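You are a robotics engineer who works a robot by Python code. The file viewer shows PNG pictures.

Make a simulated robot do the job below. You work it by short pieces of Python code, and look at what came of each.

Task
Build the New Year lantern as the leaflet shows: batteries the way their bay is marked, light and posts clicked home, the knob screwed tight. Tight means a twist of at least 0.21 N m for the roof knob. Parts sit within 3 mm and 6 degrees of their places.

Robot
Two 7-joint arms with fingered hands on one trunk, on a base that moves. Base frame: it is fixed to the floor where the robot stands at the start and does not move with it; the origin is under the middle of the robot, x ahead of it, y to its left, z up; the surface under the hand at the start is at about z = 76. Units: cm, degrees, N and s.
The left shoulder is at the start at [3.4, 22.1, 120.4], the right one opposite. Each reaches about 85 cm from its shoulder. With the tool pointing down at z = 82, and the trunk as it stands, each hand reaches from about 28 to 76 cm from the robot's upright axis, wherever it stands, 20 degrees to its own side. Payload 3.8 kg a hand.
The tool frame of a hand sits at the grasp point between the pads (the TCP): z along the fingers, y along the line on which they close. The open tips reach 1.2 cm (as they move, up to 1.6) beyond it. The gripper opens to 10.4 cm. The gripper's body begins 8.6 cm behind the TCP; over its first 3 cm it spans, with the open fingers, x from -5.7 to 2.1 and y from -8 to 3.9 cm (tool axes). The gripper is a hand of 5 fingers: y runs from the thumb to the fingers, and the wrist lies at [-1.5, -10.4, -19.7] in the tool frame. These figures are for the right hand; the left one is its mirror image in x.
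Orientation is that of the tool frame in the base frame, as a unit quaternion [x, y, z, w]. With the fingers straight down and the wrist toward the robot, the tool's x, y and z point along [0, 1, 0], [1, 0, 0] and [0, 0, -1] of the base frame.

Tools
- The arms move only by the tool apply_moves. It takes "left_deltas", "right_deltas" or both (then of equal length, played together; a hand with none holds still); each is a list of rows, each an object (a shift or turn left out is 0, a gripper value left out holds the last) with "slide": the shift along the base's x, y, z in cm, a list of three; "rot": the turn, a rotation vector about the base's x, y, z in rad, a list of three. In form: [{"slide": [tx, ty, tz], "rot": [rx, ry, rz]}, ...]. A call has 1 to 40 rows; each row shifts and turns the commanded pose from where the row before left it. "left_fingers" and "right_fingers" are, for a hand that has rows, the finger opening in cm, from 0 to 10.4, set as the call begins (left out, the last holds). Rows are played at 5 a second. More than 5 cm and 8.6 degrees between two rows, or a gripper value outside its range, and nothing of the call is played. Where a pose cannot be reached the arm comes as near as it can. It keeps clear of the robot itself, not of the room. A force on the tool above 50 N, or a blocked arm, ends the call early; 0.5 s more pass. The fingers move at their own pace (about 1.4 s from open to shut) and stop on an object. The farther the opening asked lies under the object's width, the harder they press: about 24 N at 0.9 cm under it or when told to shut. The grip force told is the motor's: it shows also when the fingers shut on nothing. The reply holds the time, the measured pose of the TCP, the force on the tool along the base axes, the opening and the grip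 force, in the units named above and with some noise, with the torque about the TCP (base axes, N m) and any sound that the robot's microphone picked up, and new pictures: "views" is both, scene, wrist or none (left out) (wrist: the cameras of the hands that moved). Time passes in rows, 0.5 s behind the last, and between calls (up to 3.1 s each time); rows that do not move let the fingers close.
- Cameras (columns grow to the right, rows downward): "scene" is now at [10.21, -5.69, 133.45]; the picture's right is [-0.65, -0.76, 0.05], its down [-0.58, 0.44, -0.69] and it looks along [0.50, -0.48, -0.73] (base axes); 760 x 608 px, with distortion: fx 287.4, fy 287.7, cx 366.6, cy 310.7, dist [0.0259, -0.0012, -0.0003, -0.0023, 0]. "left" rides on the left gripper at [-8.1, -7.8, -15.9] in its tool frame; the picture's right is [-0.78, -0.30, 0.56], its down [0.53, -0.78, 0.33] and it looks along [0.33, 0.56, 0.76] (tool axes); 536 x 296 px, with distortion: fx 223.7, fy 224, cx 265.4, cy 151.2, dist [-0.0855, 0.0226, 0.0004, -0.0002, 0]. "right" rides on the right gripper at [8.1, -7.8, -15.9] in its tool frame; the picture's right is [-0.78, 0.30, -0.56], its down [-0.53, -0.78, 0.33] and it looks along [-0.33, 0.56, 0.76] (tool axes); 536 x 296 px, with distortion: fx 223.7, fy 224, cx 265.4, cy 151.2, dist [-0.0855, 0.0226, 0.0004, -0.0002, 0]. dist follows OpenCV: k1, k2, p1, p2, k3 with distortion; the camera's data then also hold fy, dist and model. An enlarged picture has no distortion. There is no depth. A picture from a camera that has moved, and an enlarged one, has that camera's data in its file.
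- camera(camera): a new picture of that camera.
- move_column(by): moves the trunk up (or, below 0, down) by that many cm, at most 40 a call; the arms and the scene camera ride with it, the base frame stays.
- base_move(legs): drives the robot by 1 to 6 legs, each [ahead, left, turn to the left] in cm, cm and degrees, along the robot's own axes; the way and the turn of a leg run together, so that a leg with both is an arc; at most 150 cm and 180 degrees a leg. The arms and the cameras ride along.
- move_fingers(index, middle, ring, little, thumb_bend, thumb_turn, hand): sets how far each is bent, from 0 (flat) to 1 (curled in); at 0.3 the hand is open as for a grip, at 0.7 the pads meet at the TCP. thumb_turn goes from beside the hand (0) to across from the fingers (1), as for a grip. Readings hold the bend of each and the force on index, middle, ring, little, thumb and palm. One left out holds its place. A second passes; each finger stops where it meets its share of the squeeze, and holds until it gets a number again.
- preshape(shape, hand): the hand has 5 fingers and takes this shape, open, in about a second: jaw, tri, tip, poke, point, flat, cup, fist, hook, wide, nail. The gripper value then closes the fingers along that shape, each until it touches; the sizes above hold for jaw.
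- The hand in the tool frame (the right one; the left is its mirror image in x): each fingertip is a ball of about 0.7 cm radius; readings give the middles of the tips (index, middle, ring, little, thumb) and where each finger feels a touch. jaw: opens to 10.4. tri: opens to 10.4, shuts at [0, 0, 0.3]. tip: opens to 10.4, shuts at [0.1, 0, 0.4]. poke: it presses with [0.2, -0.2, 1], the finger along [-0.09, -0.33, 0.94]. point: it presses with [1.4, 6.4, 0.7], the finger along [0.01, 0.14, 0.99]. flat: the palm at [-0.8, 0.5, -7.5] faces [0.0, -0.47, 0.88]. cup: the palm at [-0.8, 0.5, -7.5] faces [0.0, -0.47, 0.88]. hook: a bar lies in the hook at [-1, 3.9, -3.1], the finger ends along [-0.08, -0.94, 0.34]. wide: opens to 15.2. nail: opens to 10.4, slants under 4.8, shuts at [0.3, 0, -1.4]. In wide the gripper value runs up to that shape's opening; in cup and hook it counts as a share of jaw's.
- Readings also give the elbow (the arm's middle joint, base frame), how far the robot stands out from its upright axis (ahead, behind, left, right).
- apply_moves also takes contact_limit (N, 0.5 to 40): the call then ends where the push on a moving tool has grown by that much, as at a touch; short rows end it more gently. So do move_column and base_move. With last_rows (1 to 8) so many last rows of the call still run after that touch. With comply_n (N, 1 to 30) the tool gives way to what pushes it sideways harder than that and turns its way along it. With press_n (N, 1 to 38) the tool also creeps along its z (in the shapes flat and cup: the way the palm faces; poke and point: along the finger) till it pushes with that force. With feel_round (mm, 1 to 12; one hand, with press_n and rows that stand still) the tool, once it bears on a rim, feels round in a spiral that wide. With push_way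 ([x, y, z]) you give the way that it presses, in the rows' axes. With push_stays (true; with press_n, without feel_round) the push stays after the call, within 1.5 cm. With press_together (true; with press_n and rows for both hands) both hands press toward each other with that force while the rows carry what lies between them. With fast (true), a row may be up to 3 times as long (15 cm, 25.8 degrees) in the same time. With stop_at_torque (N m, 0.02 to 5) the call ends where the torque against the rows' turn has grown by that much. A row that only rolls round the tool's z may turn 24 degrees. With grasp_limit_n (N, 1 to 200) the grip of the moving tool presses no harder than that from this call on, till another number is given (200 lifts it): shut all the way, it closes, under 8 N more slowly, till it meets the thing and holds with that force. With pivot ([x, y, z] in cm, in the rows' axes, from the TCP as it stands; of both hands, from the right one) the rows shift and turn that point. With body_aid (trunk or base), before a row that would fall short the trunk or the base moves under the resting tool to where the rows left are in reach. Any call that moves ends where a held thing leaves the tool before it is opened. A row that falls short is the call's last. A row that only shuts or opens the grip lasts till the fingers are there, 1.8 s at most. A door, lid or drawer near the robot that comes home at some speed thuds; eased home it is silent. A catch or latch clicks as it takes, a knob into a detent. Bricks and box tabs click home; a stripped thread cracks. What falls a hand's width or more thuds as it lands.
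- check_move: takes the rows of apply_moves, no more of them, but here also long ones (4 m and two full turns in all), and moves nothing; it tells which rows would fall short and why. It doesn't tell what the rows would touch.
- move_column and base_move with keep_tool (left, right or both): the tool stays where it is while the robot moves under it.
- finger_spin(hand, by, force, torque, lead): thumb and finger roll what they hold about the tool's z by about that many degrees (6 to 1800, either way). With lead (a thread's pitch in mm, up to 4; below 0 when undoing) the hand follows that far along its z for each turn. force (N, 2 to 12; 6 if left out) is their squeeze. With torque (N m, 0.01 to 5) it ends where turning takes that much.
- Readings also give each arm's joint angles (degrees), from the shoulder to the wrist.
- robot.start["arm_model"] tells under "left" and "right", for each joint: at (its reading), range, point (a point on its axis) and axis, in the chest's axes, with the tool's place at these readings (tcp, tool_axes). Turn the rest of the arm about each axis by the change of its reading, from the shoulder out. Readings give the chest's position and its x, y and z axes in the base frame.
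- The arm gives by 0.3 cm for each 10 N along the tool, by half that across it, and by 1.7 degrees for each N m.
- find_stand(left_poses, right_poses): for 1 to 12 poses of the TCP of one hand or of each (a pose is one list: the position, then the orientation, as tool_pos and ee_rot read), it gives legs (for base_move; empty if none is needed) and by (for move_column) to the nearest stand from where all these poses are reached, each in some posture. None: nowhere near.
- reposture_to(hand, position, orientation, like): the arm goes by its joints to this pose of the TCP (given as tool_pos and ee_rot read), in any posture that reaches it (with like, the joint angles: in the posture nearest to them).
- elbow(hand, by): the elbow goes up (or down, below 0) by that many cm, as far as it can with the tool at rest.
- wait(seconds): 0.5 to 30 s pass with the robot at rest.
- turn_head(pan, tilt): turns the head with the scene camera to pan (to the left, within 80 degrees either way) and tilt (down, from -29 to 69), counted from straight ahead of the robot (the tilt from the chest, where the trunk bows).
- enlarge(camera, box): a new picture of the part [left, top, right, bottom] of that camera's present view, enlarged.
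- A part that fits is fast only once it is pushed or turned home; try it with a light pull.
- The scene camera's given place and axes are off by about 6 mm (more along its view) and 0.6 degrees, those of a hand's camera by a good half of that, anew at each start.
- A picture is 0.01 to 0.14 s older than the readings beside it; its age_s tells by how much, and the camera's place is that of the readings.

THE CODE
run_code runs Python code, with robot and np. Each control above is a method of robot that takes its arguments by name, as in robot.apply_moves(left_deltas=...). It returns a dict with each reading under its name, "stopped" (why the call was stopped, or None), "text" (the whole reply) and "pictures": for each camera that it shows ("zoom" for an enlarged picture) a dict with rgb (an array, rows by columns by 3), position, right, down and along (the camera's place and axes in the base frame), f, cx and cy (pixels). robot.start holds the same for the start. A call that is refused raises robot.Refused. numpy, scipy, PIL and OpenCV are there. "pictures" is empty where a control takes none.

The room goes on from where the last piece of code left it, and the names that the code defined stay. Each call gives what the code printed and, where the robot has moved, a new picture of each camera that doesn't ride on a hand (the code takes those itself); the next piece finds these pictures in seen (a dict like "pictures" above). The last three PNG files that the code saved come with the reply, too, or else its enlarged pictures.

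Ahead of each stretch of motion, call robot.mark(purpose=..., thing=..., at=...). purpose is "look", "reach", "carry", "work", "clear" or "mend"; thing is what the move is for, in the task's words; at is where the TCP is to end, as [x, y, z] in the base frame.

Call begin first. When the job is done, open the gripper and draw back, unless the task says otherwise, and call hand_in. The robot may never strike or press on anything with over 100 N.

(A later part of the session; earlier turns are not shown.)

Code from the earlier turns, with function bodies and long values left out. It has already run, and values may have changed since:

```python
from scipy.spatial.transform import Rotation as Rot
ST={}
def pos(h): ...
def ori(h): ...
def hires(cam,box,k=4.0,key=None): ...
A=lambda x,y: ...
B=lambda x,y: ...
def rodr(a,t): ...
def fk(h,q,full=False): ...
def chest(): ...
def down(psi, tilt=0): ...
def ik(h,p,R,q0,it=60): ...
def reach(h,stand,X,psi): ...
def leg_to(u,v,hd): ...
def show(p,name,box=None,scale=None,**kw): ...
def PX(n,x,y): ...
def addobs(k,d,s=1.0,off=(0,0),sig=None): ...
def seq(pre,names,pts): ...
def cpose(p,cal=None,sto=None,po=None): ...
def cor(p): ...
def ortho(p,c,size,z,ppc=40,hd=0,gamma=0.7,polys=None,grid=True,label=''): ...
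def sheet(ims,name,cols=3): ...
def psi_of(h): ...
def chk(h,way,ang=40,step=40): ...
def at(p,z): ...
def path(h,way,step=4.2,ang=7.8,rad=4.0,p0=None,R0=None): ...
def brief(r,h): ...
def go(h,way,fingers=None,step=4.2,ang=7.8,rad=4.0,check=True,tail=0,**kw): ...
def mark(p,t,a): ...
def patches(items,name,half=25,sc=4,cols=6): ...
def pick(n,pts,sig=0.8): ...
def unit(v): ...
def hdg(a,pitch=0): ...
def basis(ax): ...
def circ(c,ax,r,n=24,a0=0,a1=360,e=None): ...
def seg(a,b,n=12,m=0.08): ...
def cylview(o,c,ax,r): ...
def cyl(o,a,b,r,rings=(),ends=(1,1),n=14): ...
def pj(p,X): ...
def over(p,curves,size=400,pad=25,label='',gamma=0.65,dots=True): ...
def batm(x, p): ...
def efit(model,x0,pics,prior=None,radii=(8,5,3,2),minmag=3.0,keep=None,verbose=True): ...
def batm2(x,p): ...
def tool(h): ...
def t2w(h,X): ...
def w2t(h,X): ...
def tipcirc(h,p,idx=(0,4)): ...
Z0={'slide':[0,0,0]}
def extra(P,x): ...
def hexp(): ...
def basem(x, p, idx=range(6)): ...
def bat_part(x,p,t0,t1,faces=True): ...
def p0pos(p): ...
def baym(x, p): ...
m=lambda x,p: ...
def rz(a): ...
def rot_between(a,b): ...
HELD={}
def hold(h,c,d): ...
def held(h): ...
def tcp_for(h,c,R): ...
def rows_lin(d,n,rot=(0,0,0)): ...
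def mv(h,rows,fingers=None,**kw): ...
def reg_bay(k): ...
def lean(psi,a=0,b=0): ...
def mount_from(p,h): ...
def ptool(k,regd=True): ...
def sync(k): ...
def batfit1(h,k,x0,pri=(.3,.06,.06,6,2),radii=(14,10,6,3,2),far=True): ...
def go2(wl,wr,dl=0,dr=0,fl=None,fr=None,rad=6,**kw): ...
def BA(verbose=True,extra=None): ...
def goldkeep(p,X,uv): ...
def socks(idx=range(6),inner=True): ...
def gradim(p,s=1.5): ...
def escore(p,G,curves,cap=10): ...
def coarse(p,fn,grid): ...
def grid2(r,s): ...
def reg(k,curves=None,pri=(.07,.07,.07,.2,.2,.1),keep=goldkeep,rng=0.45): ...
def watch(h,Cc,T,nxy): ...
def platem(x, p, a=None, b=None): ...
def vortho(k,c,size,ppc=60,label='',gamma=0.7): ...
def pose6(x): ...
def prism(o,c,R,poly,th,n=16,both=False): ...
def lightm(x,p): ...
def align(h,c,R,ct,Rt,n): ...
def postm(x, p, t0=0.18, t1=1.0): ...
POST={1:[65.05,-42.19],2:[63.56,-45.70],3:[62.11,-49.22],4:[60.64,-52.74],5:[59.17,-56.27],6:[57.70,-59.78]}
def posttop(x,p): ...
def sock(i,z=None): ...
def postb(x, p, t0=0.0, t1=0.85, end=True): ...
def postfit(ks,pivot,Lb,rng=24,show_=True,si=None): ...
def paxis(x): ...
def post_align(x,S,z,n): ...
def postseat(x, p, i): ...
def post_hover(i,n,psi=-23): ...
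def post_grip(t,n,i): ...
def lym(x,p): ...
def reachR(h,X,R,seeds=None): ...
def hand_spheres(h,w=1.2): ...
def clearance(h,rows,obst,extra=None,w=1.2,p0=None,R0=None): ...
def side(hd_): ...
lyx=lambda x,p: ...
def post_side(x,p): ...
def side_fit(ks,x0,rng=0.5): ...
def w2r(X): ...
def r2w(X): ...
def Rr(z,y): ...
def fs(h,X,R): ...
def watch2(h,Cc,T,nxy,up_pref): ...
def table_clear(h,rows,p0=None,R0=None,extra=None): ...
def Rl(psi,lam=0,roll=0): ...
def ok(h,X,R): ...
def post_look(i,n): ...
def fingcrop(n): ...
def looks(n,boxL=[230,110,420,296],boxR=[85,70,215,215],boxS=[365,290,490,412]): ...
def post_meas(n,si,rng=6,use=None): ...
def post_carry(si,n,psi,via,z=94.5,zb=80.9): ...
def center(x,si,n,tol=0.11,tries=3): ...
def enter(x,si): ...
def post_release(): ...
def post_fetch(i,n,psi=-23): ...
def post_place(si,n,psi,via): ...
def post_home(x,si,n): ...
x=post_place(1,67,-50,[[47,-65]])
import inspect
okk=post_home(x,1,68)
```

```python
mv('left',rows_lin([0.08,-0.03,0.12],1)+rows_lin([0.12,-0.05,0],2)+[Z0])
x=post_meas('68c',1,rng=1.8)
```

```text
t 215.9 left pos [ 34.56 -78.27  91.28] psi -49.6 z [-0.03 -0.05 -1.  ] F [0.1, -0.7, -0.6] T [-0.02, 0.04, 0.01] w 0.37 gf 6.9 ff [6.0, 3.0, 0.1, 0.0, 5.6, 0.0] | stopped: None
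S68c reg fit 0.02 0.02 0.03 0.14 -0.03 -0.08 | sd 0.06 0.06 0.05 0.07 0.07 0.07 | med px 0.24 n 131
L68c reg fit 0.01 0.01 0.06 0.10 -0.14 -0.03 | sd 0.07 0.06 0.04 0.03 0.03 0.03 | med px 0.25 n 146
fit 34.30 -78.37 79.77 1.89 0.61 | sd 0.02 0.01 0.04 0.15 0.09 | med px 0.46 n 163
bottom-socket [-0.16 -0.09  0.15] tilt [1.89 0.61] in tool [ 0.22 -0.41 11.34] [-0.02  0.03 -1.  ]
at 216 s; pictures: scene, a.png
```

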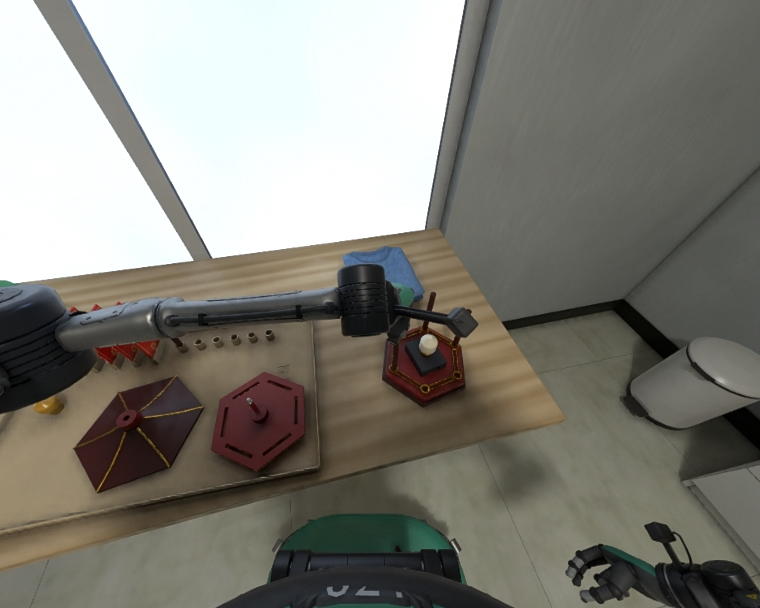

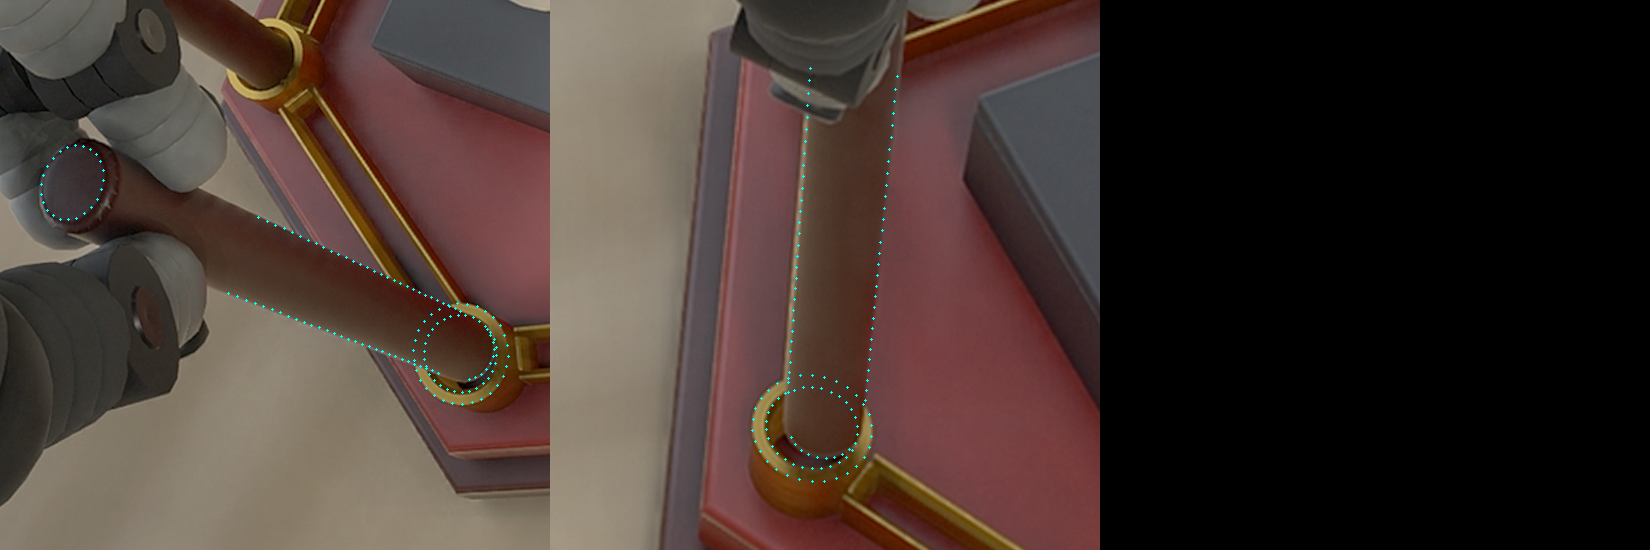

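```python
mv('left',rows_lin([0.2,0.08,-0.04],2)+[Z0])
x=post_meas('68d',1,rng=1.8)
```

```text
t 216.6 left pos [ 34.84 -78.16  91.25] psi -49.6 z [-0.03 -0.05 -1.  ] F [0.7, 0.4, -0.4] T [0.0, 0.01, 0.03] w 0.37 gf 6.7 ff [6.0, 3.1, 0.0, 0.1, 5.5, 0.0] | stopped: None
S68d reg fit 0.02 0.02 0.03 0.14 -0.03 -0.08 | sd 0.06 0.06 0.05 0.07 0.07 0.07 | med px 0.25 n 139
L68d reg fit 0.01 0.03 0.06 0.07 -0.04 -0.20 | sd 0.07 0.06 0.04 0.03 0.03 0.03 | med px 0.25 n 144
fit 34.35 -78.26 79.54 3.19 0.31 | sd 0.02 0.01 0.05 0.14 0.10 | med px 0.63 n 163
bottom-socket [-0.12  0.02 -0.08] tilt [3.19 0.31] in tool [ 0.12 -0.54 11.54] [-0.    0.05 -1.  ]
at 217 s; pictures: scene, a.png
```

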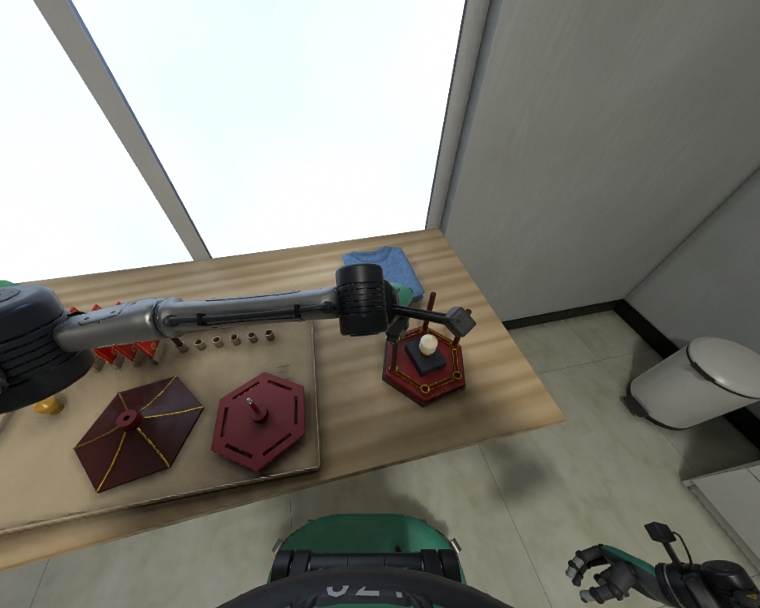

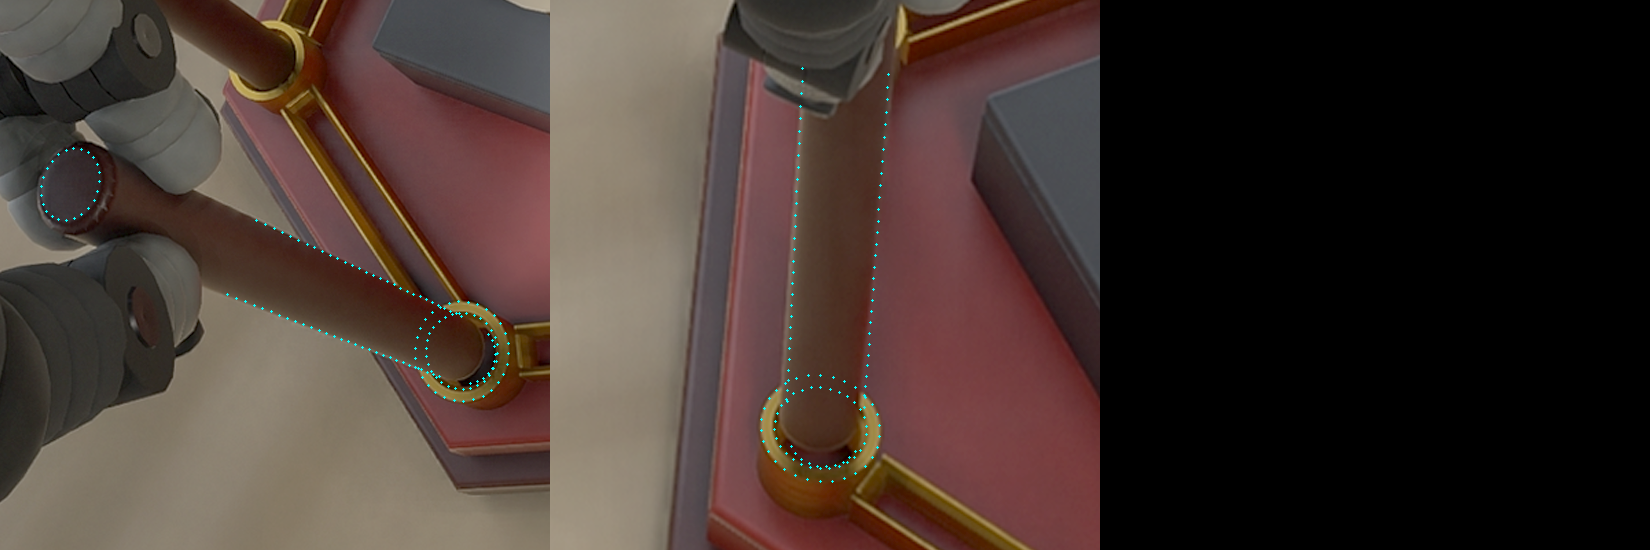

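```python
x[2]=79.76
okk=post_home(x,1,'68e'); print(okk)
```

```text
t 219.1 left pos [ 34.7  -78.13  90.06] psi -49.6 z [-0.03 -0.05 -1.  ] F [0.2, -0.3, -0.1] T [-0.04, 0.0, 0.01] w 0.15 gf 7.1 ff [5.9, 3.3, 0.1, 0.0, 5.4, 0.0] | stopped: None
[[-0.49, 0.23, 0.41], [0.4, 0.28, 0.47], None, None, [-0.01, -0.63, 0.29]]
S68e reg fit 0.02 0.02 0.03 0.13 -0.02 -0.07 | sd 0.06 0.06 0.05 0.07 0.07 0.07 | med px 0.25 n 121
L68e reg fit 0.02 0.01 0.02 0.09 -0.08 -0.14 | sd 0.07 0.06 0.04 0.03 0.03 0.03 | med px 0.01 n 142
fit 34.23 -78.23 78.34 3.43 0.43 | sd 0.03 0.01 0.05 0.20 0.10 | med px 0.56 n 162
bottom-socket [-0.23  0.05 -1.28] tilt [3.43 0.43] in tool [ 0.03 -0.57 11.61] [-0.    0.05 -1.  ]
t 220.4 left pos [ 34.69 -78.24  89.84] psi -49.6 z [-0.03 -0.05 -1.  ] F [-1.2, -0.2, 3.9] T [0.0, 0.02, 0.06] w 0.31 gf 9.7 ff [6.3, 2.0, 0.1, 0.0, 8.8, 0.0] | stopped: None
   > heard: snap
[[-0.58, 0.32, 0.4], [0.42, 0.27, 0.28], None, None, [0.04, -0.51, 0.27]]
True
at 220 s; pictures: scene, a.png
```

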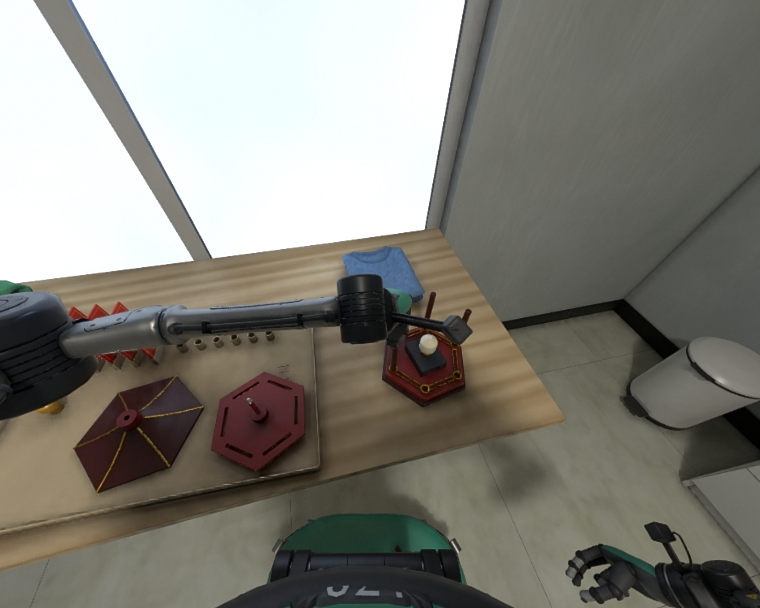

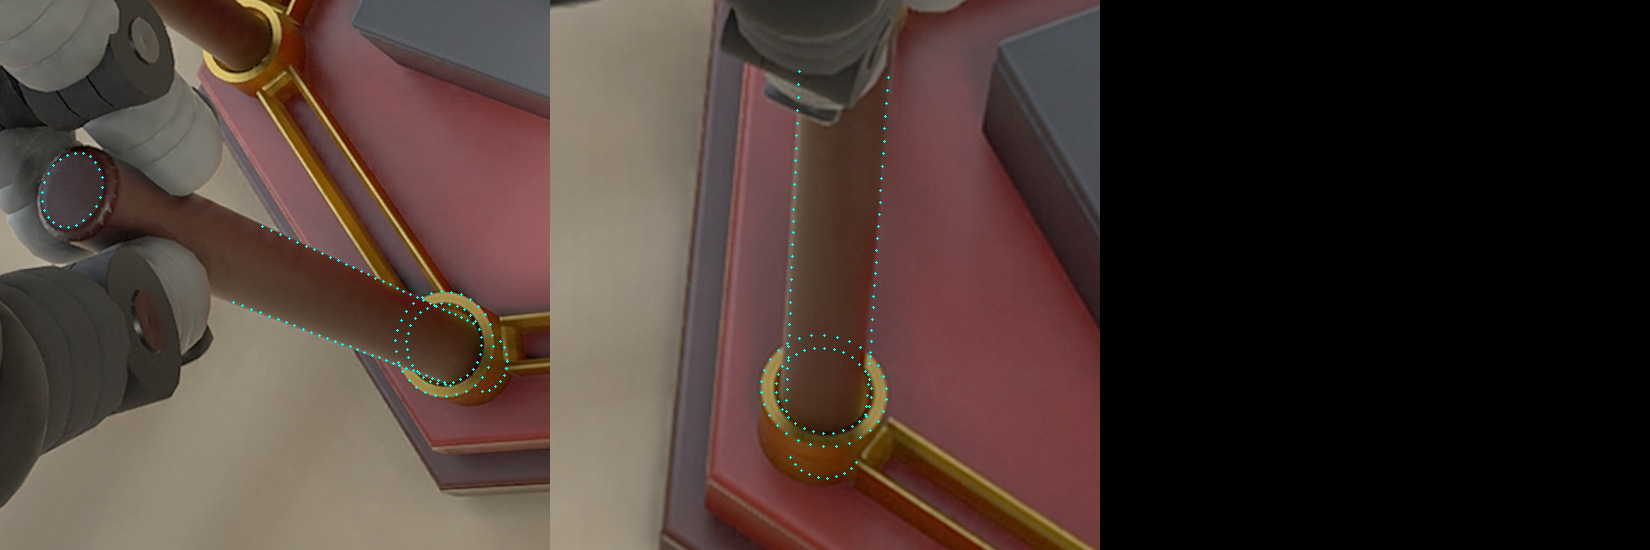

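```python
post_release()
G=at(POST[1],87.75);mark('reach','post',G)
r=go('left',[(at(pos('left'),96),None),(at(G,95.5),down(-23))],rad=4)
hires('left',[0,0,536,296],2,'Lw69');show(cor('Lw69'),'b.png')
print(ST['left_fingertips'])
```

```text
t 221.4 left pos [ 34.71 -78.14  92.01] psi -49.5 z [-0.02 -0.05 -1.  ] F [0.8, -0.8, 0.5] T [0.03, 0.04, -0.01] w 1.98 gf 0.0 ff [0.0, 0.0, 0.1, 0.0, 0.0, 0.0] | stopped: None
t 225.3 left pos [ 64.98 -42.25  95.28] psi -23.2 z [ 0. -0. -1.] F [1.4, 0.6, -0.2] T [-0.01, -0.01, 0.0] w 2.52 gf 0.1 ff [0.0, 0.1, 0.0, 0.1, 0.0, 0.1] | stopped: None
b.png box [0, 0, 1170, 641] scale 1.026
[[-0.91, 1.99, 0.4], [0.94, 2.0, 0.41], [2.48, -0.75, -5.61], [3.62, -0.85, -6.2], [-0.03, -2.14, 0.28]]
at 225 s; pictures: scene, b.png
```

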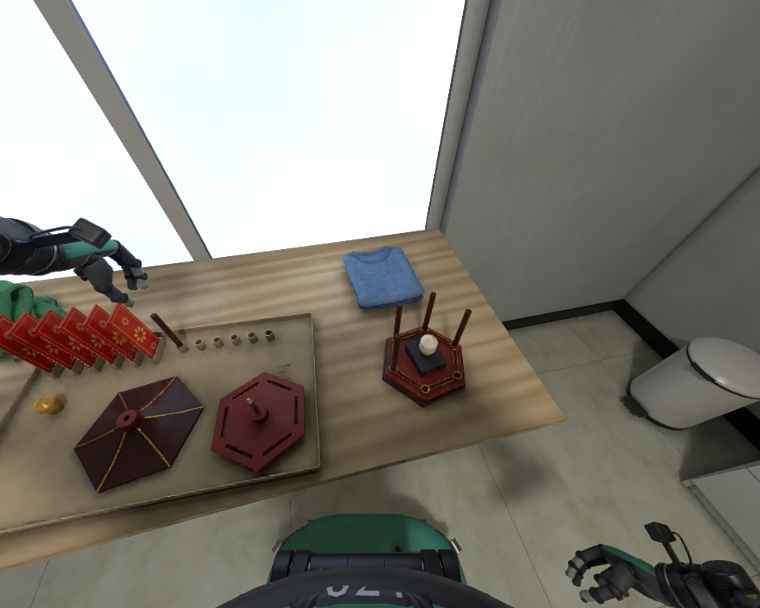

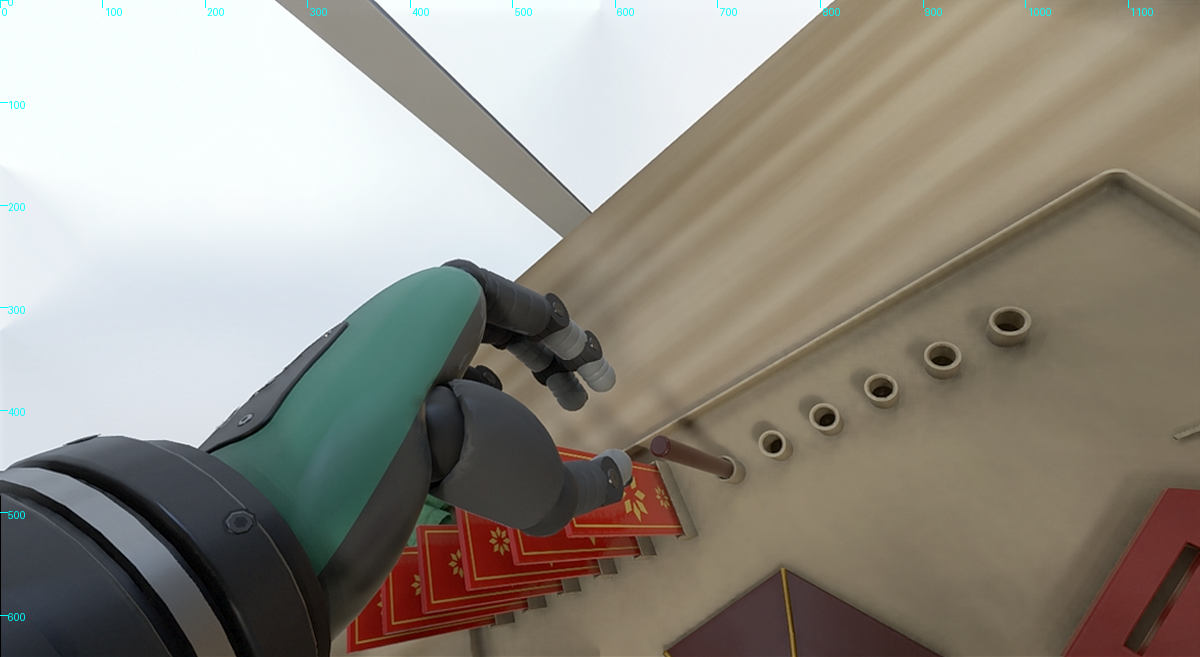

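```python
r=go('left',[(at(G,90.8),None)],tail=1)
t=post_look(1,69);assert np.abs(t[:2]).max()<0.7
r=mv('left',rows_lin(ori('left').apply([t[0],t[1]-0.1,t[2]+1.15]),4),contact_limit=3)
print(ST['left_touch'])
if not r['stopped']:
    r=mv('left',[Z0]*5,fingers=0.2,grasp_limit_n=10);print(ST['left_touch'],ST['left_fingertips'][:2],ST['left_fingertips'][4])
    fingcrop('69g').save('a.png');HELD['left']=(np.array([0,0,11.35]),np.array([0,0,-1.]))
```

```text
t 226.4 left pos [ 64.84 -42.09  90.79] psi -23.2 z [-0. -0. -1.] F [0.2, -0.5, 0.5] T [0.0, 0.01, -0.01] w 2.52 gf 0.0 ff [0.0, 0.0, 0.0, 0.1, 0.0, 0.0] | stopped: None
fit 65.02 -42.15 88.93 | sd 0.02 0.01 0.02 | med px 0.26 n 72
post top in tool [0.04 0.14 1.89] [[-0.91, 1.99, 0.4], [0.94, 2.0, 0.41], [2.48, -0.75, -5.61], [3.62, -0.85, -6.2], [-0.03, -2.14, 0.28]]
t 228.2 left pos [ 65.22 -42.14  87.78] psi -23.2 z [-0. -0. -1.] F [0.0, -0.3, 0.2] T [0.03, 0.02, -0.02] w 2.52 gf 0.0 ff [0.1, 0.1, 0.0, 0.0, 0.1, 0.0] | stopped: None
[[-0.58, 0.32, 0.4], [0.42, 0.27, 0.28], None, None, [0.04, -0.51, 0.27]]
t 230.2 left pos [ 65.22 -42.13  87.8 ] psi -23.2 z [ 0. -0. -1.] F [0.1, -0.5, 0.0] T [0.0, 0.02, -0.01] w 0.14 gf 7.3 ff [3.7, 3.2, 0.0, 0.0, 6.5, 0.0] | stopped: None
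[[-0.51, 0.52, 0.44], [0.51, 0.4, 0.48], None, None, [0.0, -0.49, 0.21]] [[-0.88, 0.5, 0.54], [0.89, 0.67, 0.42]] [0.02, -1.1, 0.31]
at 230 s; pictures: scene, a.png
```

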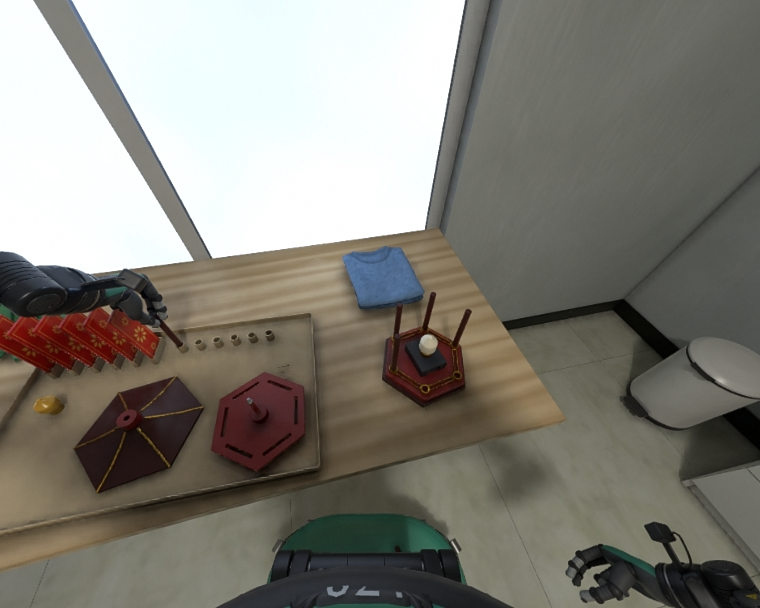

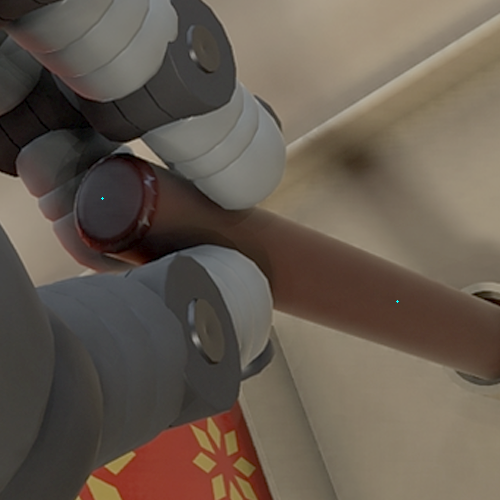

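```python
x=post_place(2,70,-50,[[45,-63],[31,-73]])
```

```text
t 235.3 left pos [ 27.55 -81.13  92.33] psi -50.4 z [ 0.  0. -1.] F [-0.7, -0.8, 0.5] T [-0.01, -0.03, -0.02] w 0.23 gf 10.0 ff [6.6, 6.7, 0.0, 0.0, 9.1, 0.0] | stopped: None
[[-0.51, 0.4, 0.41], [0.48, 0.45, 0.46], None, None, [-0.05, -0.53, 0.36]] [[-0.85, 0.66, 0.37], [0.76, 0.68, 0.37]] [0.05, -0.99, 0.24]
S70 reg fit 0.01 0.01 0.01 0.12 0.00 -0.06 | sd 0.06 0.07 0.06 0.07 0.07 0.08 | med px 0.25 n 76
L70 reg fit 0.01 0.02 0.05 0.16 -0.05 -0.12 | sd 0.07 0.07 0.05 0.04 0.04 0.04 | med px 0.25 n 114
fit 27.17 -80.60 80.84 2.64 -3.05 | sd 0.02 0.01 0.04 0.15 0.09 | med px 0.49 n 144
bottom-socket [-0.27  0.32  1.22] tilt [ 2.64 -3.05] in tool [-0.01 -0.66 11.28] [ 0.    0.07 -1.  ]
t 236.6 left pos [ 27.24 -80.77  91.29] psi -50.2 z [ 0.05 -0.05 -1.  ] F [-0.2, 0.5, -0.3] T [-0.01, 0.01, -0.05] w 0.23 gf 9.9 ff [6.7, 6.9, 0.1, 0.0, 9.1, 0.1] | stopped: None
S70b reg fit 0.00 -0.00 0.00 -0.13 0.08 -0.00 | sd 0.07 0.07 0.07 0.09 0.09 0.10 | med px 0.53 n 10
L70b reg fit 0.00 0.00 0.00 -0.00 -0.00 0.00 | sd 0.07 0.07 0.06 0.04 0.04 0.06 | med px 0.75 n 102
fit 27.37 -80.76 80.05 0.13 -0.08 | sd 0.04 0.02 0.09 0.22 0.10 | med px 0.48 n 98
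bottom-socket [-0.08  0.16  0.43] tilt [ 0.13 -0.08] in tool [-0.02 -0.69 11.26] [ 0.    0.07 -1.  ]
t 237.3 left pos [ 27.19 -80.87  91.41] psi -50.2 z [ 0.05 -0.05 -1.  ] F [0.0, 0.8, -0.7] T [0.01, -0.01, -0.04] w 0.23 gf 10.0 ff [6.6, 6.8, 0.0, 0.1, 9.1, 0.0] | stopped: None
S70_0 reg fit 0.00 0.00 0.00 0.08 0.04 -0.00 | sd 0.07 0.07 0.07 0.08 0.08 0.10 | med px 0.04 n 18
L70_0 reg fit 0.00 0.01 0.03 0.17 -0.10 -0.06 | sd 0.07 0.06 0.05 0.04 0.04 0.04 | med px 0.23 n 111
fit 27.44 -80.96 80.03 0.18 -0.22 | sd 0.04 0.01 0.09 0.21 0.10 | med px 0.41 n 99
bottom-socket [-0.   -0.04  0.41] tilt [ 0.18 -0.22] in tool [-0.02 -0.7  11.25] [ 0.    0.07 -1.  ]
centred True
at 237 s; pictures: scene, a.png
```

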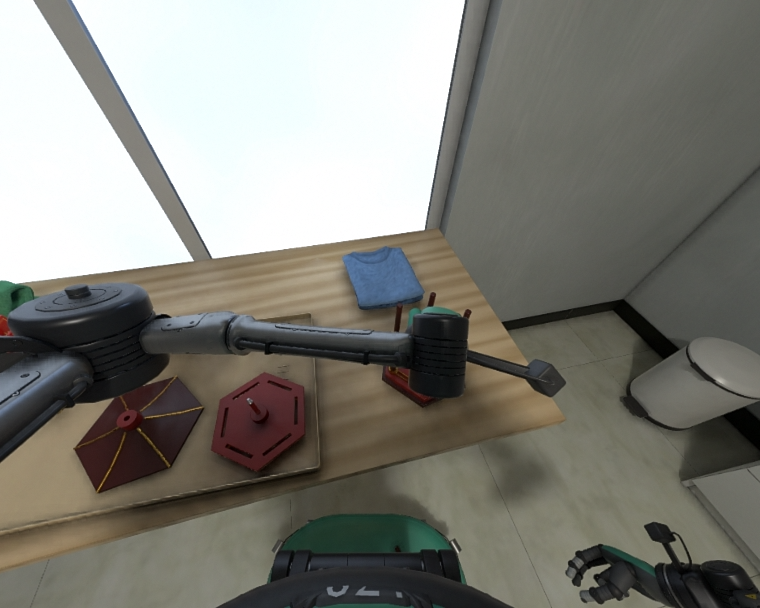

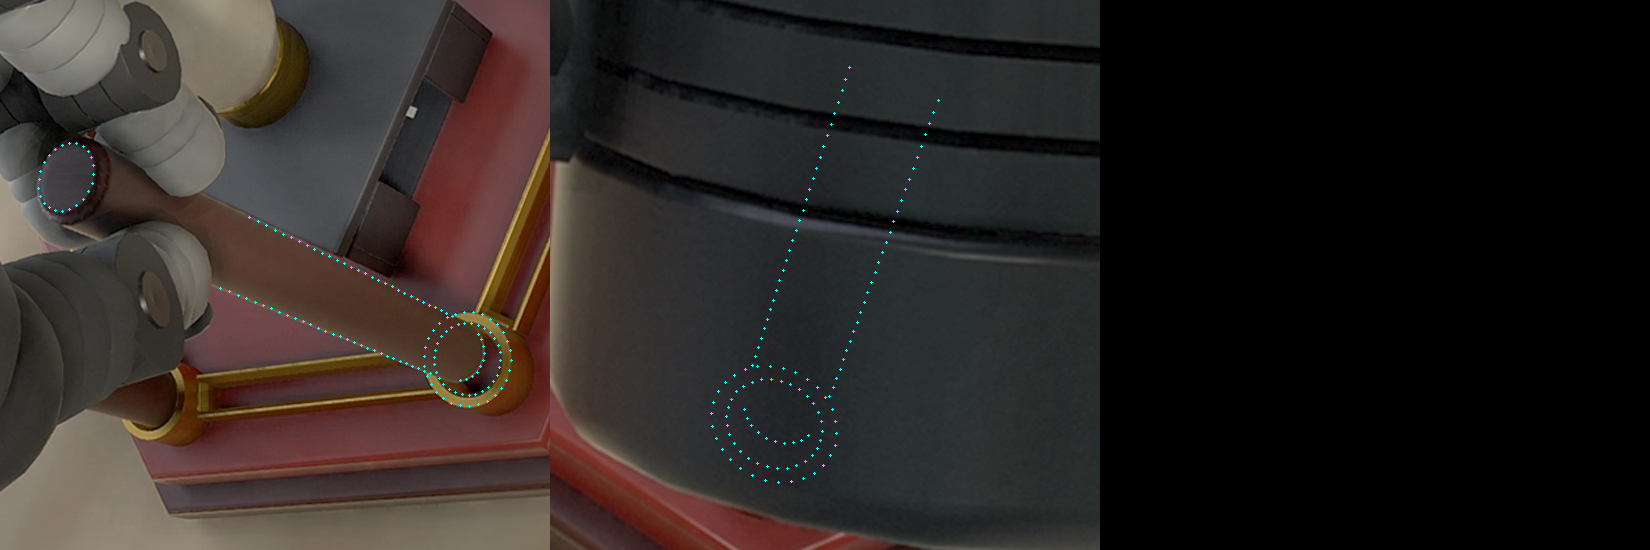

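```python
CAMS=['L']
okk=post_home(x,2,71); print(okk)
```

```text
t 240.5 left pos [ 27.36 -80.73  89.92] psi -50.2 z [ 0.05 -0.05 -1.  ] F [0.5, 0.4, 0.3] T [-0.02, 0.01, 0.06] w 0.23 gf 9.8 ff [6.8, 6.8, 0.1, 0.0, 8.8, 0.0] | stopped: None
[[-0.6, 0.44, 0.44], [0.42, 0.38, 0.41], None, None, [0.02, -0.49, 0.31]]
L71 reg fit 0.01 0.03 0.02 0.15 -0.10 -0.13 | sd 0.07 0.06 0.05 0.03 0.04 0.04 | med px 0.24 n 113
fit 27.73 -80.95 78.53 -0.79 -0.02 | sd 0.05 0.02 0.10 0.24 0.10 | med px 0.41 n 94
bottom-socket [ 0.28 -0.03 -1.09] tilt [-0.79 -0.02] in tool [ 0.12 -0.55 11.26] [-0.01  0.06 -1.  ]
t 242.1 left pos [ 27.32 -80.91  89.66] psi -50.1 z [ 0.05 -0.05 -1.  ] F [-0.7, 1.5, 9.3] T [0.0, -0.01, 0.0] w 0.27 gf 10.3 ff [7.3, 8.6, 0.0, 0.0, 10.9, 0.1] | stopped: None
   > heard: snap
[[-0.49, 0.4, 0.45], [0.55, 0.39, 0.64], None, None, [0.04, -0.48, 0.38]]
True
at 242 s; pictures: scene, a.png
```

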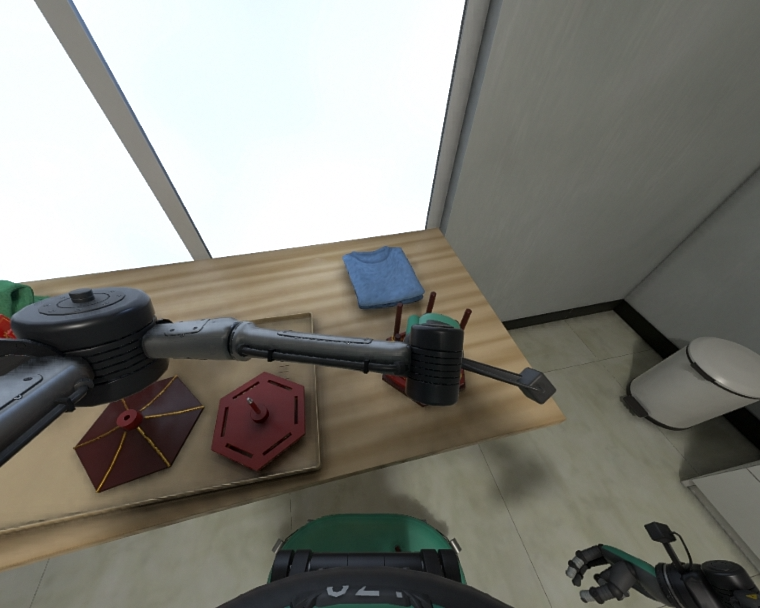

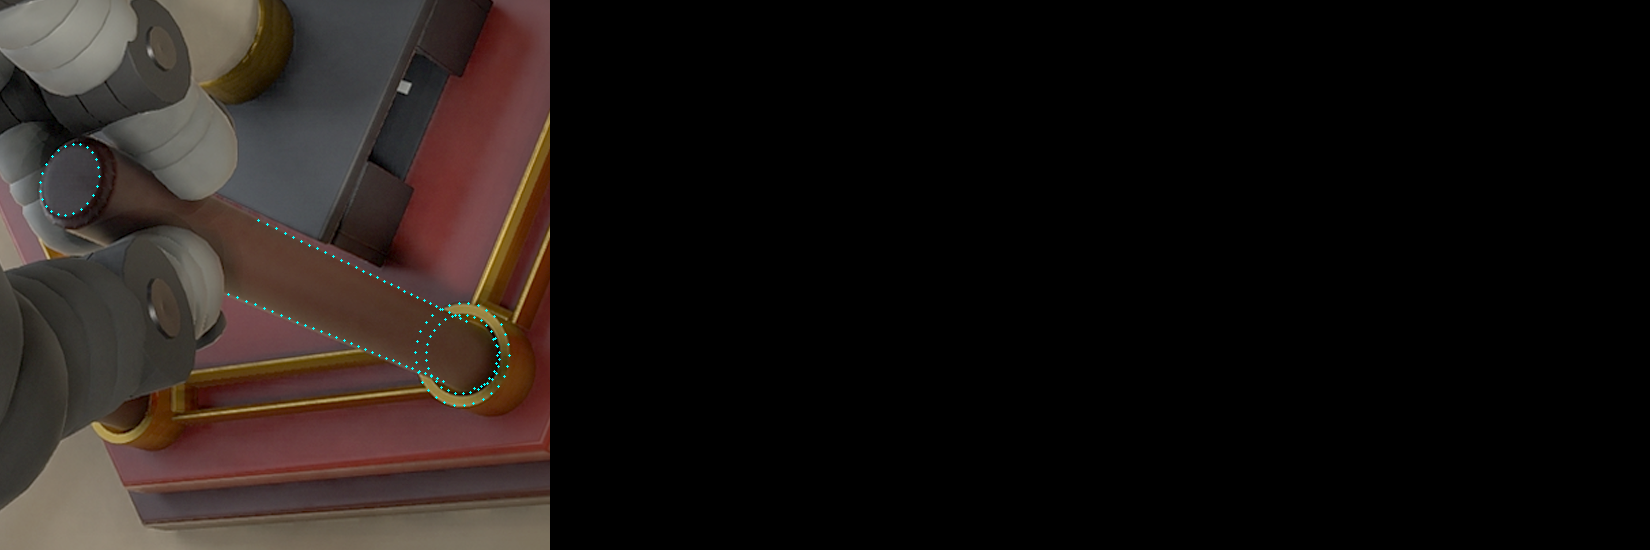

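```python
post_release()
hires('right',[0,0,536,296],2,'Rb72');show(cor('Rb72'),'a.png')
print({k:v for k,v in ST.items() if k not in ('pictures','text')})
```

```text
t 243.2 left pos [ 27.4  -80.9   91.44] psi -50.2 z [ 0.05 -0.05 -1.  ] F [0.1, -0.6, -0.5] T [0.02, 0.03, 0.0] w 2.22 gf 0.1 ff [0.0, 0.0, 0.0, 0.1, 0.1, 0.0] | stopped: None
a.png box [0, 0, 1170, 641] scale 1.026
{'stopped': None, 'time': 243.2, 'left_tool_pos': [27.4, -80.9, 91.44], 'left_ee_rot': [0.94, 0.34, 0.014, 0.032], 'left_contact_force': [0.1, -0.6, -0.5], 'left_torque': [0.02, 0.03, 0.0], 'left_grip_width': 2.22, 'left_grip_force': 0.1, 'left_shape': 'tri', 'left_bend': [0.6, 0.62, 1.0, 1.0, 0.62, 1.0], 'left_finger forces': [0.0, 0.0, 0.0, 0.1, 0.1, 0.0], 'left_fingertips': [[-0.91, 2.03, 0.41], [0.81, 1.75, 0.37], [2.56, -0.52, -6.19], [3.63, -0.69, -6.78], [-0.01, -2.03, 0.34]], 'left_joint angles': [71.4, 14.0, -89.1, 115.0, 26.7, -88.8, 80.4], 'left_elbow': [40.79, -44.52, 108.51], 'right_tool_pos': [-13.35, -91.88, 52.6], 'right_ee_rot': [0.852, 0.157, 0.137, -0.48], 'right_contact_force': [0.4, -0.3, 0.5], 'right_torque': [-0.01, -0.02, 0.02], 'right_grip_width': 2.45, 'right_grip_force': 0.1, 'right_shape': 'tri', 'right_bend': [0.6, 0.6, 0.95, 0.96, 0.6, 1.0], 'right_finger forces': [0.0, 0.1, 0.0, 0.1, 0.0, 0.0], 'right_fingertips': [[0.88, 2.05, 0.39], [-0.94, 2.04, 0.38], [-2.56, -0.74, -5.43], [-3.66, -0.72, -6.14], [0.04, -1.94, 0.4]], 'right_joint angles': [-5.4, 46.1, -35.4, 33.6, -54.2, 54.0, 153.9], 'right_elbow': [-19.5, -87.47, 98.68], 'trunk travel left (down, up)': [-27.7, 17.9], 'robot x, y, heading': [1.44, -51.31, -32.6], 'stands out': [43.7, 37.5, 32.2, 62.3], 'chest position': [0.83, -50.66, 120.49], 'chest axes': [[0.8423, -0.5321, -0.0863], [0.5341, 0.8454, 0.0002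], [0.0729, -0.0462, 0.9963]], 'head pan, tilt': [0.0, 45.1], 'arm_model': {'left': {'at': [50.66, -4.22, -47.17, 105.59, 3.97, -114.62, 48.87], 'range': [[-66.0, 170.0], [-23.0, 147.0], [-147.0, 147.0], [2.0, 144.0], [-164.0, 164.0], [-115.0, 115.0], [-172.0, 172.0]], 'point': [[3.98, 15.22, 0.02], [3.98, 22.13, 0.02], [10.73, 21.48, -5.52], [27.65, 17.81, -16.78], [31.92, 9.84, -10.69], [35.66, -5.43, 5.13], [39.33, -5.43, 1.03]], 'axis': [[0.0, -1.0, 0.0001], [0.6338, 0.0001, 0.7735], [-0.7714, 0.0736, 0.6321], [-0.5035, -0.6781, -0.5354], [-0.1676, 0.6846, -0.7094], [-0.561, -0.6579, -0.5024], [-0.6671, 0.0001, 0.7449]], 'slides': [False, False, False, False, False, False, False], 'tcp': [47.73, -6.93, -13.64], 'tool_axes': [[-0.0001, 1.0, -0.0002], [0.9964, 0.0001, 0.0845], [0.0845, -0.0002, -0.9964]]}, 'right': {'at': [13.7, 53.52, 29.74, 119.71, 60.33, -102.1, 8.37], 'range': [[-66.0, 170.0], [-23.0, 147.0], [-147.0, 147.0], [2.0, 144.0], [-164.0, 164.0], [-115.0, 115.0], [-172.0, 172.0]], 'point': [[3.97, -15.19, 0.03], [3.97, -22.09, 0.03], [5.21, -29.14, -5.03], [10.31, -46.45, -15.08], [17.86, -47.45, -7.28], [30.81, -44.27, 10.59], [34.48, -44.27, 6.49]], 'axis': [[0.0, -1.0, 0.0001], [-0.9715, 0.0, -0.237], [0.1409, -0.8041, -0.5775], [-0.6474, -0.5162, 0.5608], [0.5807, 0.1425, 0.8015], [0.1085, -0.9893, 0.0972], [0.6672, 0.0, -0.7449]], 'slides': [False, False, False, False, False, False, False], 'tcp': [42.89, -42.77, -8.18], 'tool_axes': [[-0.0001, 1.0, -0.0002], [0.9964, 0.0001, 0.0845], [0.0845, -0.0001, -0.9964]]}}, "left joints allow a turn about the tool's z of": [230.0, -100.0], 'left_touch': [[-0.49, 0.4, 0.45], [0.55, 0.39, 0.64], None, None, [0.04, -0.48, 0.38]], 'stopped in row 7 (left hand)': "the force on the tool changed by as much as was asked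; the commanded pose now lies on the row's line, as far along as the tool got", 'left_mean force': [-0.29, -0.6, -0.32], 'right_mean force': [0.51, 0.12, 0.1], 'stopped in row 8 (left hand)': "the force on the tool changed by as much as was asked; the commanded pose now lies on the row's line, as far along as the tool got", 'stopped in row 3 (left hand)': "the force on the tool changed by as much as was asked; the commanded pose now lies on the row's line, as far along as the tool got", 'heard': 'snap', "right joints allow a turn about the tool's z of": [10.0, 0.0], 'right_touch': [[0.93, 0.46, 0.45], [-0.87, 0.47, 0.53], None, None, [0.04, -0.74, 0.49]], 'stopped in row 14 (left hand)': 'the held thing left the tool; the commanded pose is now the measured one', 'stopped in row 6 (right hand)': "the force on the tool changed by as much as was asked; the commanded pose now lies on the row's line, as far along as the tool got", 'stopped in row 8 (right hand)': "the force on the tool changed by as much as was asked; the commanded pose now lies on the row's line, as far along as the tool got"}
at 243 s; pictures: scene, a.png
```

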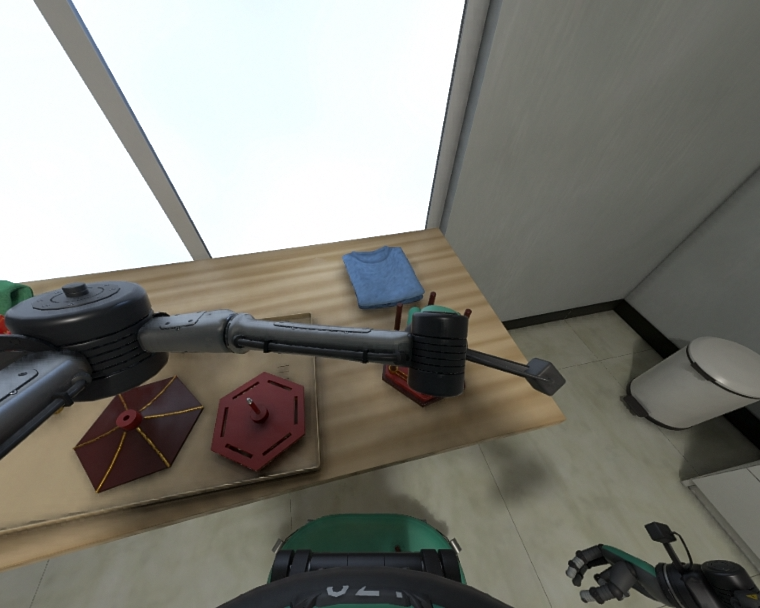

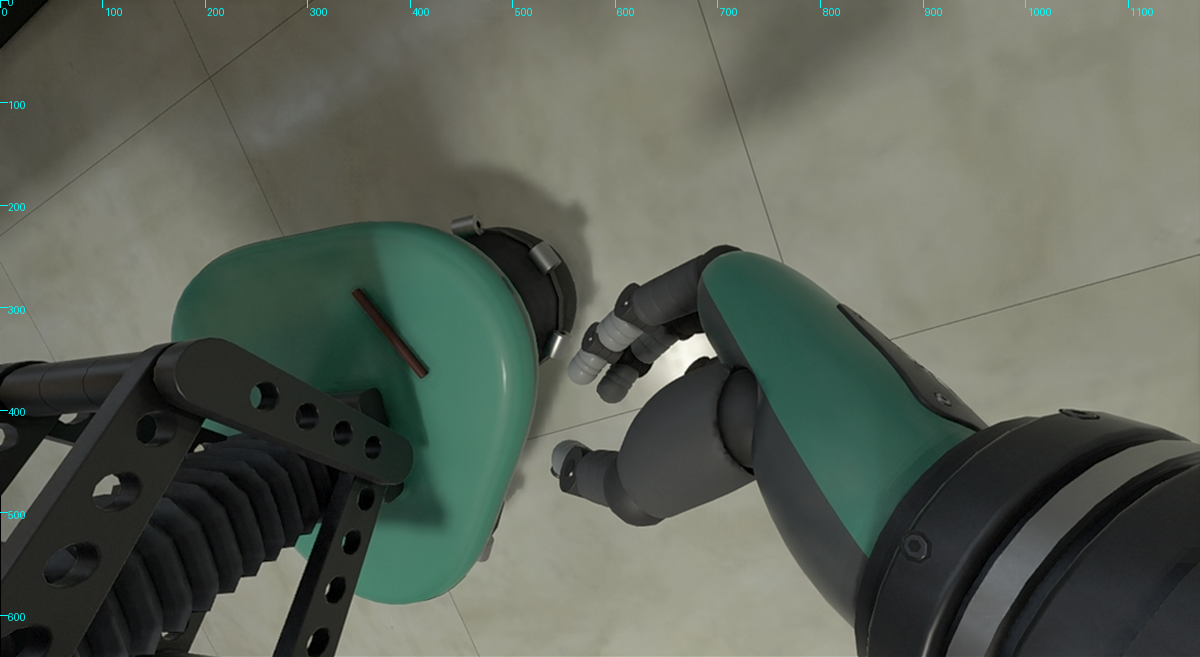

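```python
import time
RO=np.array([*ST['robot x, y, heading'][:2],0.]);RH=ST['robot x, y, heading'][2];print(RO,RH)
t0=time.time()
def okq(h,X,R):
    l,b=ok(h,X,R);return (l is not None and len(l)==0),b
def minz(h,xy,R,lo=24,hi=33,n=5):
    o,b=okq(h,[*xy,hi],R)
    if not o: return None
    for j in range(n):
        m_=(lo+hi)/2;o,b2=okq(h,[*xy,m_],R)
        if o: hi=m_;b=b2
        else: lo=m_
    return round(hi,2),b
for xy in [(20,-15),(20,-6),(12,-24),(15,-20)]:
    for psi in (90,135,180):
        print(xy,psi,minz('right',xy,Rl(psi),hi=31),round(time.time()-t0))
print(fs('right',[20,-15,27],Rl(135)))
```

```text
[  1.44 -51.31   0.  ] -32.6
(20, -15) 90 None 0
(20, -15) 135 None 0
(20, -15) 180 None 1
(20, -6) 90 None 1
(20, -6) 135 None 1
(20, -6) 180 None 1
(12, -24) 90 (27.72, -20.0) 3
(12, -24) 135 (28.59, -20.0) 4
(12, -24) 180 (28.16, -20.0) 5
(15, -20) 90 None 6
(15, -20) 135 None 6
(15, -20) 180 None 6
legs: [[7.5, 15.0, 0.0], [0.0, 0.0, 15.0]] by: -20.0
at 243 s; pictures: scene
```

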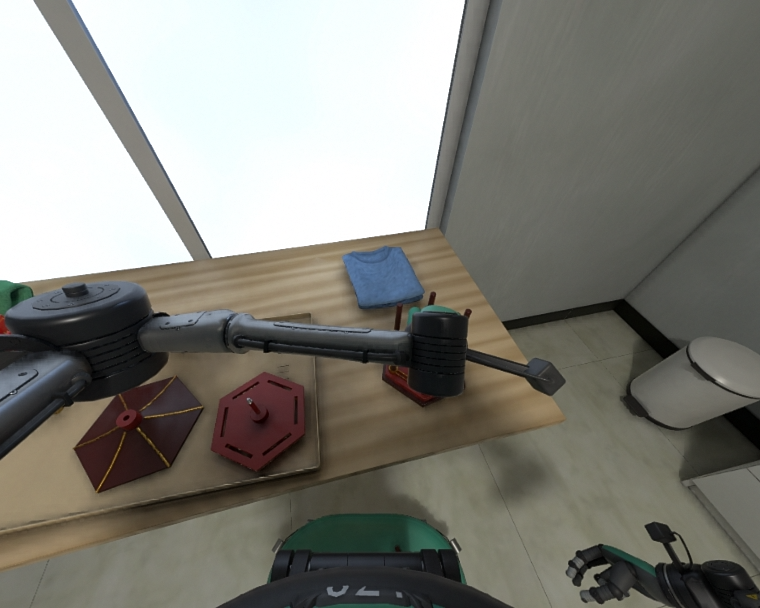

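```python
def tiltR(hd,tilt,roll):
    # tool z points toward robot-frame heading hd, tilted 'tilt' from straight down; roll about tool z (0: y points along heading/up)
    z=np.array([np.cos(np.radians(hd))*np.sin(np.radians(tilt)),np.sin(np.radians(hd))*np.sin(np.radians(tilt)),-np.cos(np.radians(tilt))])
    y=np.array([np.cos(np.radians(hd))*np.cos(np.radians(tilt)),np.sin(np.radians(hd))*np.cos(np.radians(tilt)),np.sin(np.radians(tilt))])
    return Rr(z,y)*Rot.from_euler('z',roll,degrees=True)
t0=time.time()
for xy in [(14,-9.3),(10,-11.7),(6,-14.2)]:
    res=[]
    for hd in (90,120,150,180):
        for tilt in (0,20,40,60):
            for roll in (-90,0,90,180):
                o,b=okq('right',[*xy,29.5],tiltR(hd,tilt,roll))
                if o: res.append((hd,tilt,roll,b))
    print(xy,res,round(time.time()-t0))
```

```text
(14, -9.3) [(150, 40, 90, -20.0), (180, 40, 90, -20.0)] 12
(10, -11.7) [] 24
(6, -14.2) [(90, 60, -90, -20.0), (120, 60, -90, -20.0)] 37
at 243 s; pictures: scene
```

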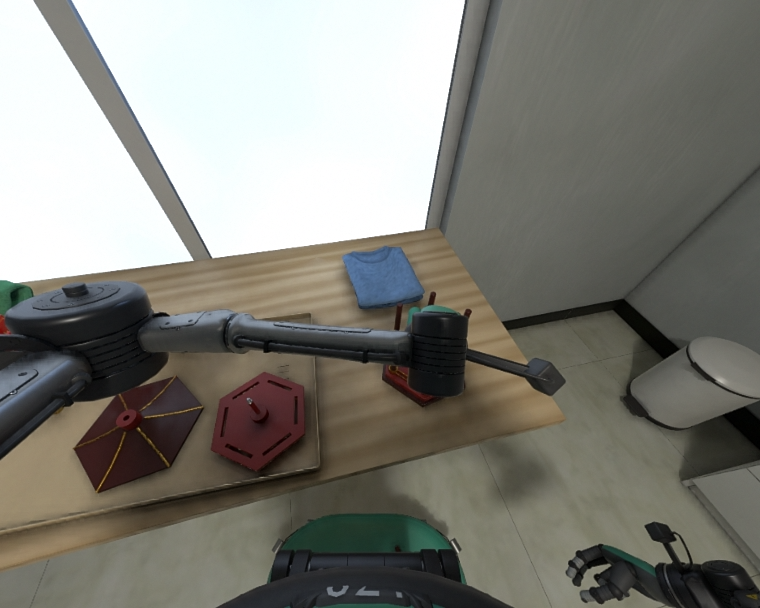

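```python
t0=time.time()
for xy,hds,tilts,rolls in [((14.5,-9.0),(150,170,190,210),(30,45,60),(60,90,120)),((6,-14.2),(60,80,100,120),(50,60,70),(-60,-90,-120))]:
    for hd in hds:
        for tilt in tilts:
            out=[]
            for roll in rolls:
                out.append(minz('right',xy,tiltR(hd,tilt,roll),lo=26,hi=30,n=4))
            print(xy,hd,tilt,out,round(time.time()-t0))
```

```text
(14.5, -9.0) 150 30 [None, None, None] 1
(14.5, -9.0) 150 45 [None, (28.25, -20.0), None] 2
(14.5, -9.0) 150 60 [None, None, (29.25, -20.0)] 4
(14.5, -9.0) 170 30 [None, None, None] 4
(14.5, -9.0) 170 45 [None, (29.75, -20.0), (28.75, -20.0)] 7
(14.5, -9.0) 170 60 [None, None, None] 7
(14.5, -9.0) 190 30 [None, (28.25, -20.0), None] 9
(14.5, -9.0) 190 45 [None, (30, -20.0), (30, -20.0)] 11
(14.5, -9.0) 190 60 [None, None, None] 12
(14.5, -9.0) 210 30 [None, None, None] 12
(14.5, -9.0) 210 45 [None, None, None] 13
(14.5, -9.0) 210 60 [None, None, None] 13
(6, -14.2) 60 50 [None, None, None] 14
(6, -14.2) 60 60 [None, None, None] 15
(6, -14.2) 60 70 [None, None, (29.0, -20.0)] 16
(6, -14.2) 80 50 [None, None, None] 17
(6, -14.2) 80 60 [None, None, (29.0, -20.0)] 18
(6, -14.2) 80 70 [None, None, (29.0, -20.0)] 20
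(6, -14.2) 100 50 [None, None, (29.0, -20.0)] 22
(6, -14.2) 100 60 [None, None, (29.0, -20.0)] 23
(6, -14.2) 100 70 [None, None, (29.0, -20.0)] 25
(6, -14.2) 120 50 [None, None, None] 26
(6, -14.2) 120 60 [None, (29.5, -20.0), (29.0, -20.0)] 28
(6, -14.2) 120 70 [None, None, (29.0, -20.0)] 29
at 243 s; pictures: scene
```

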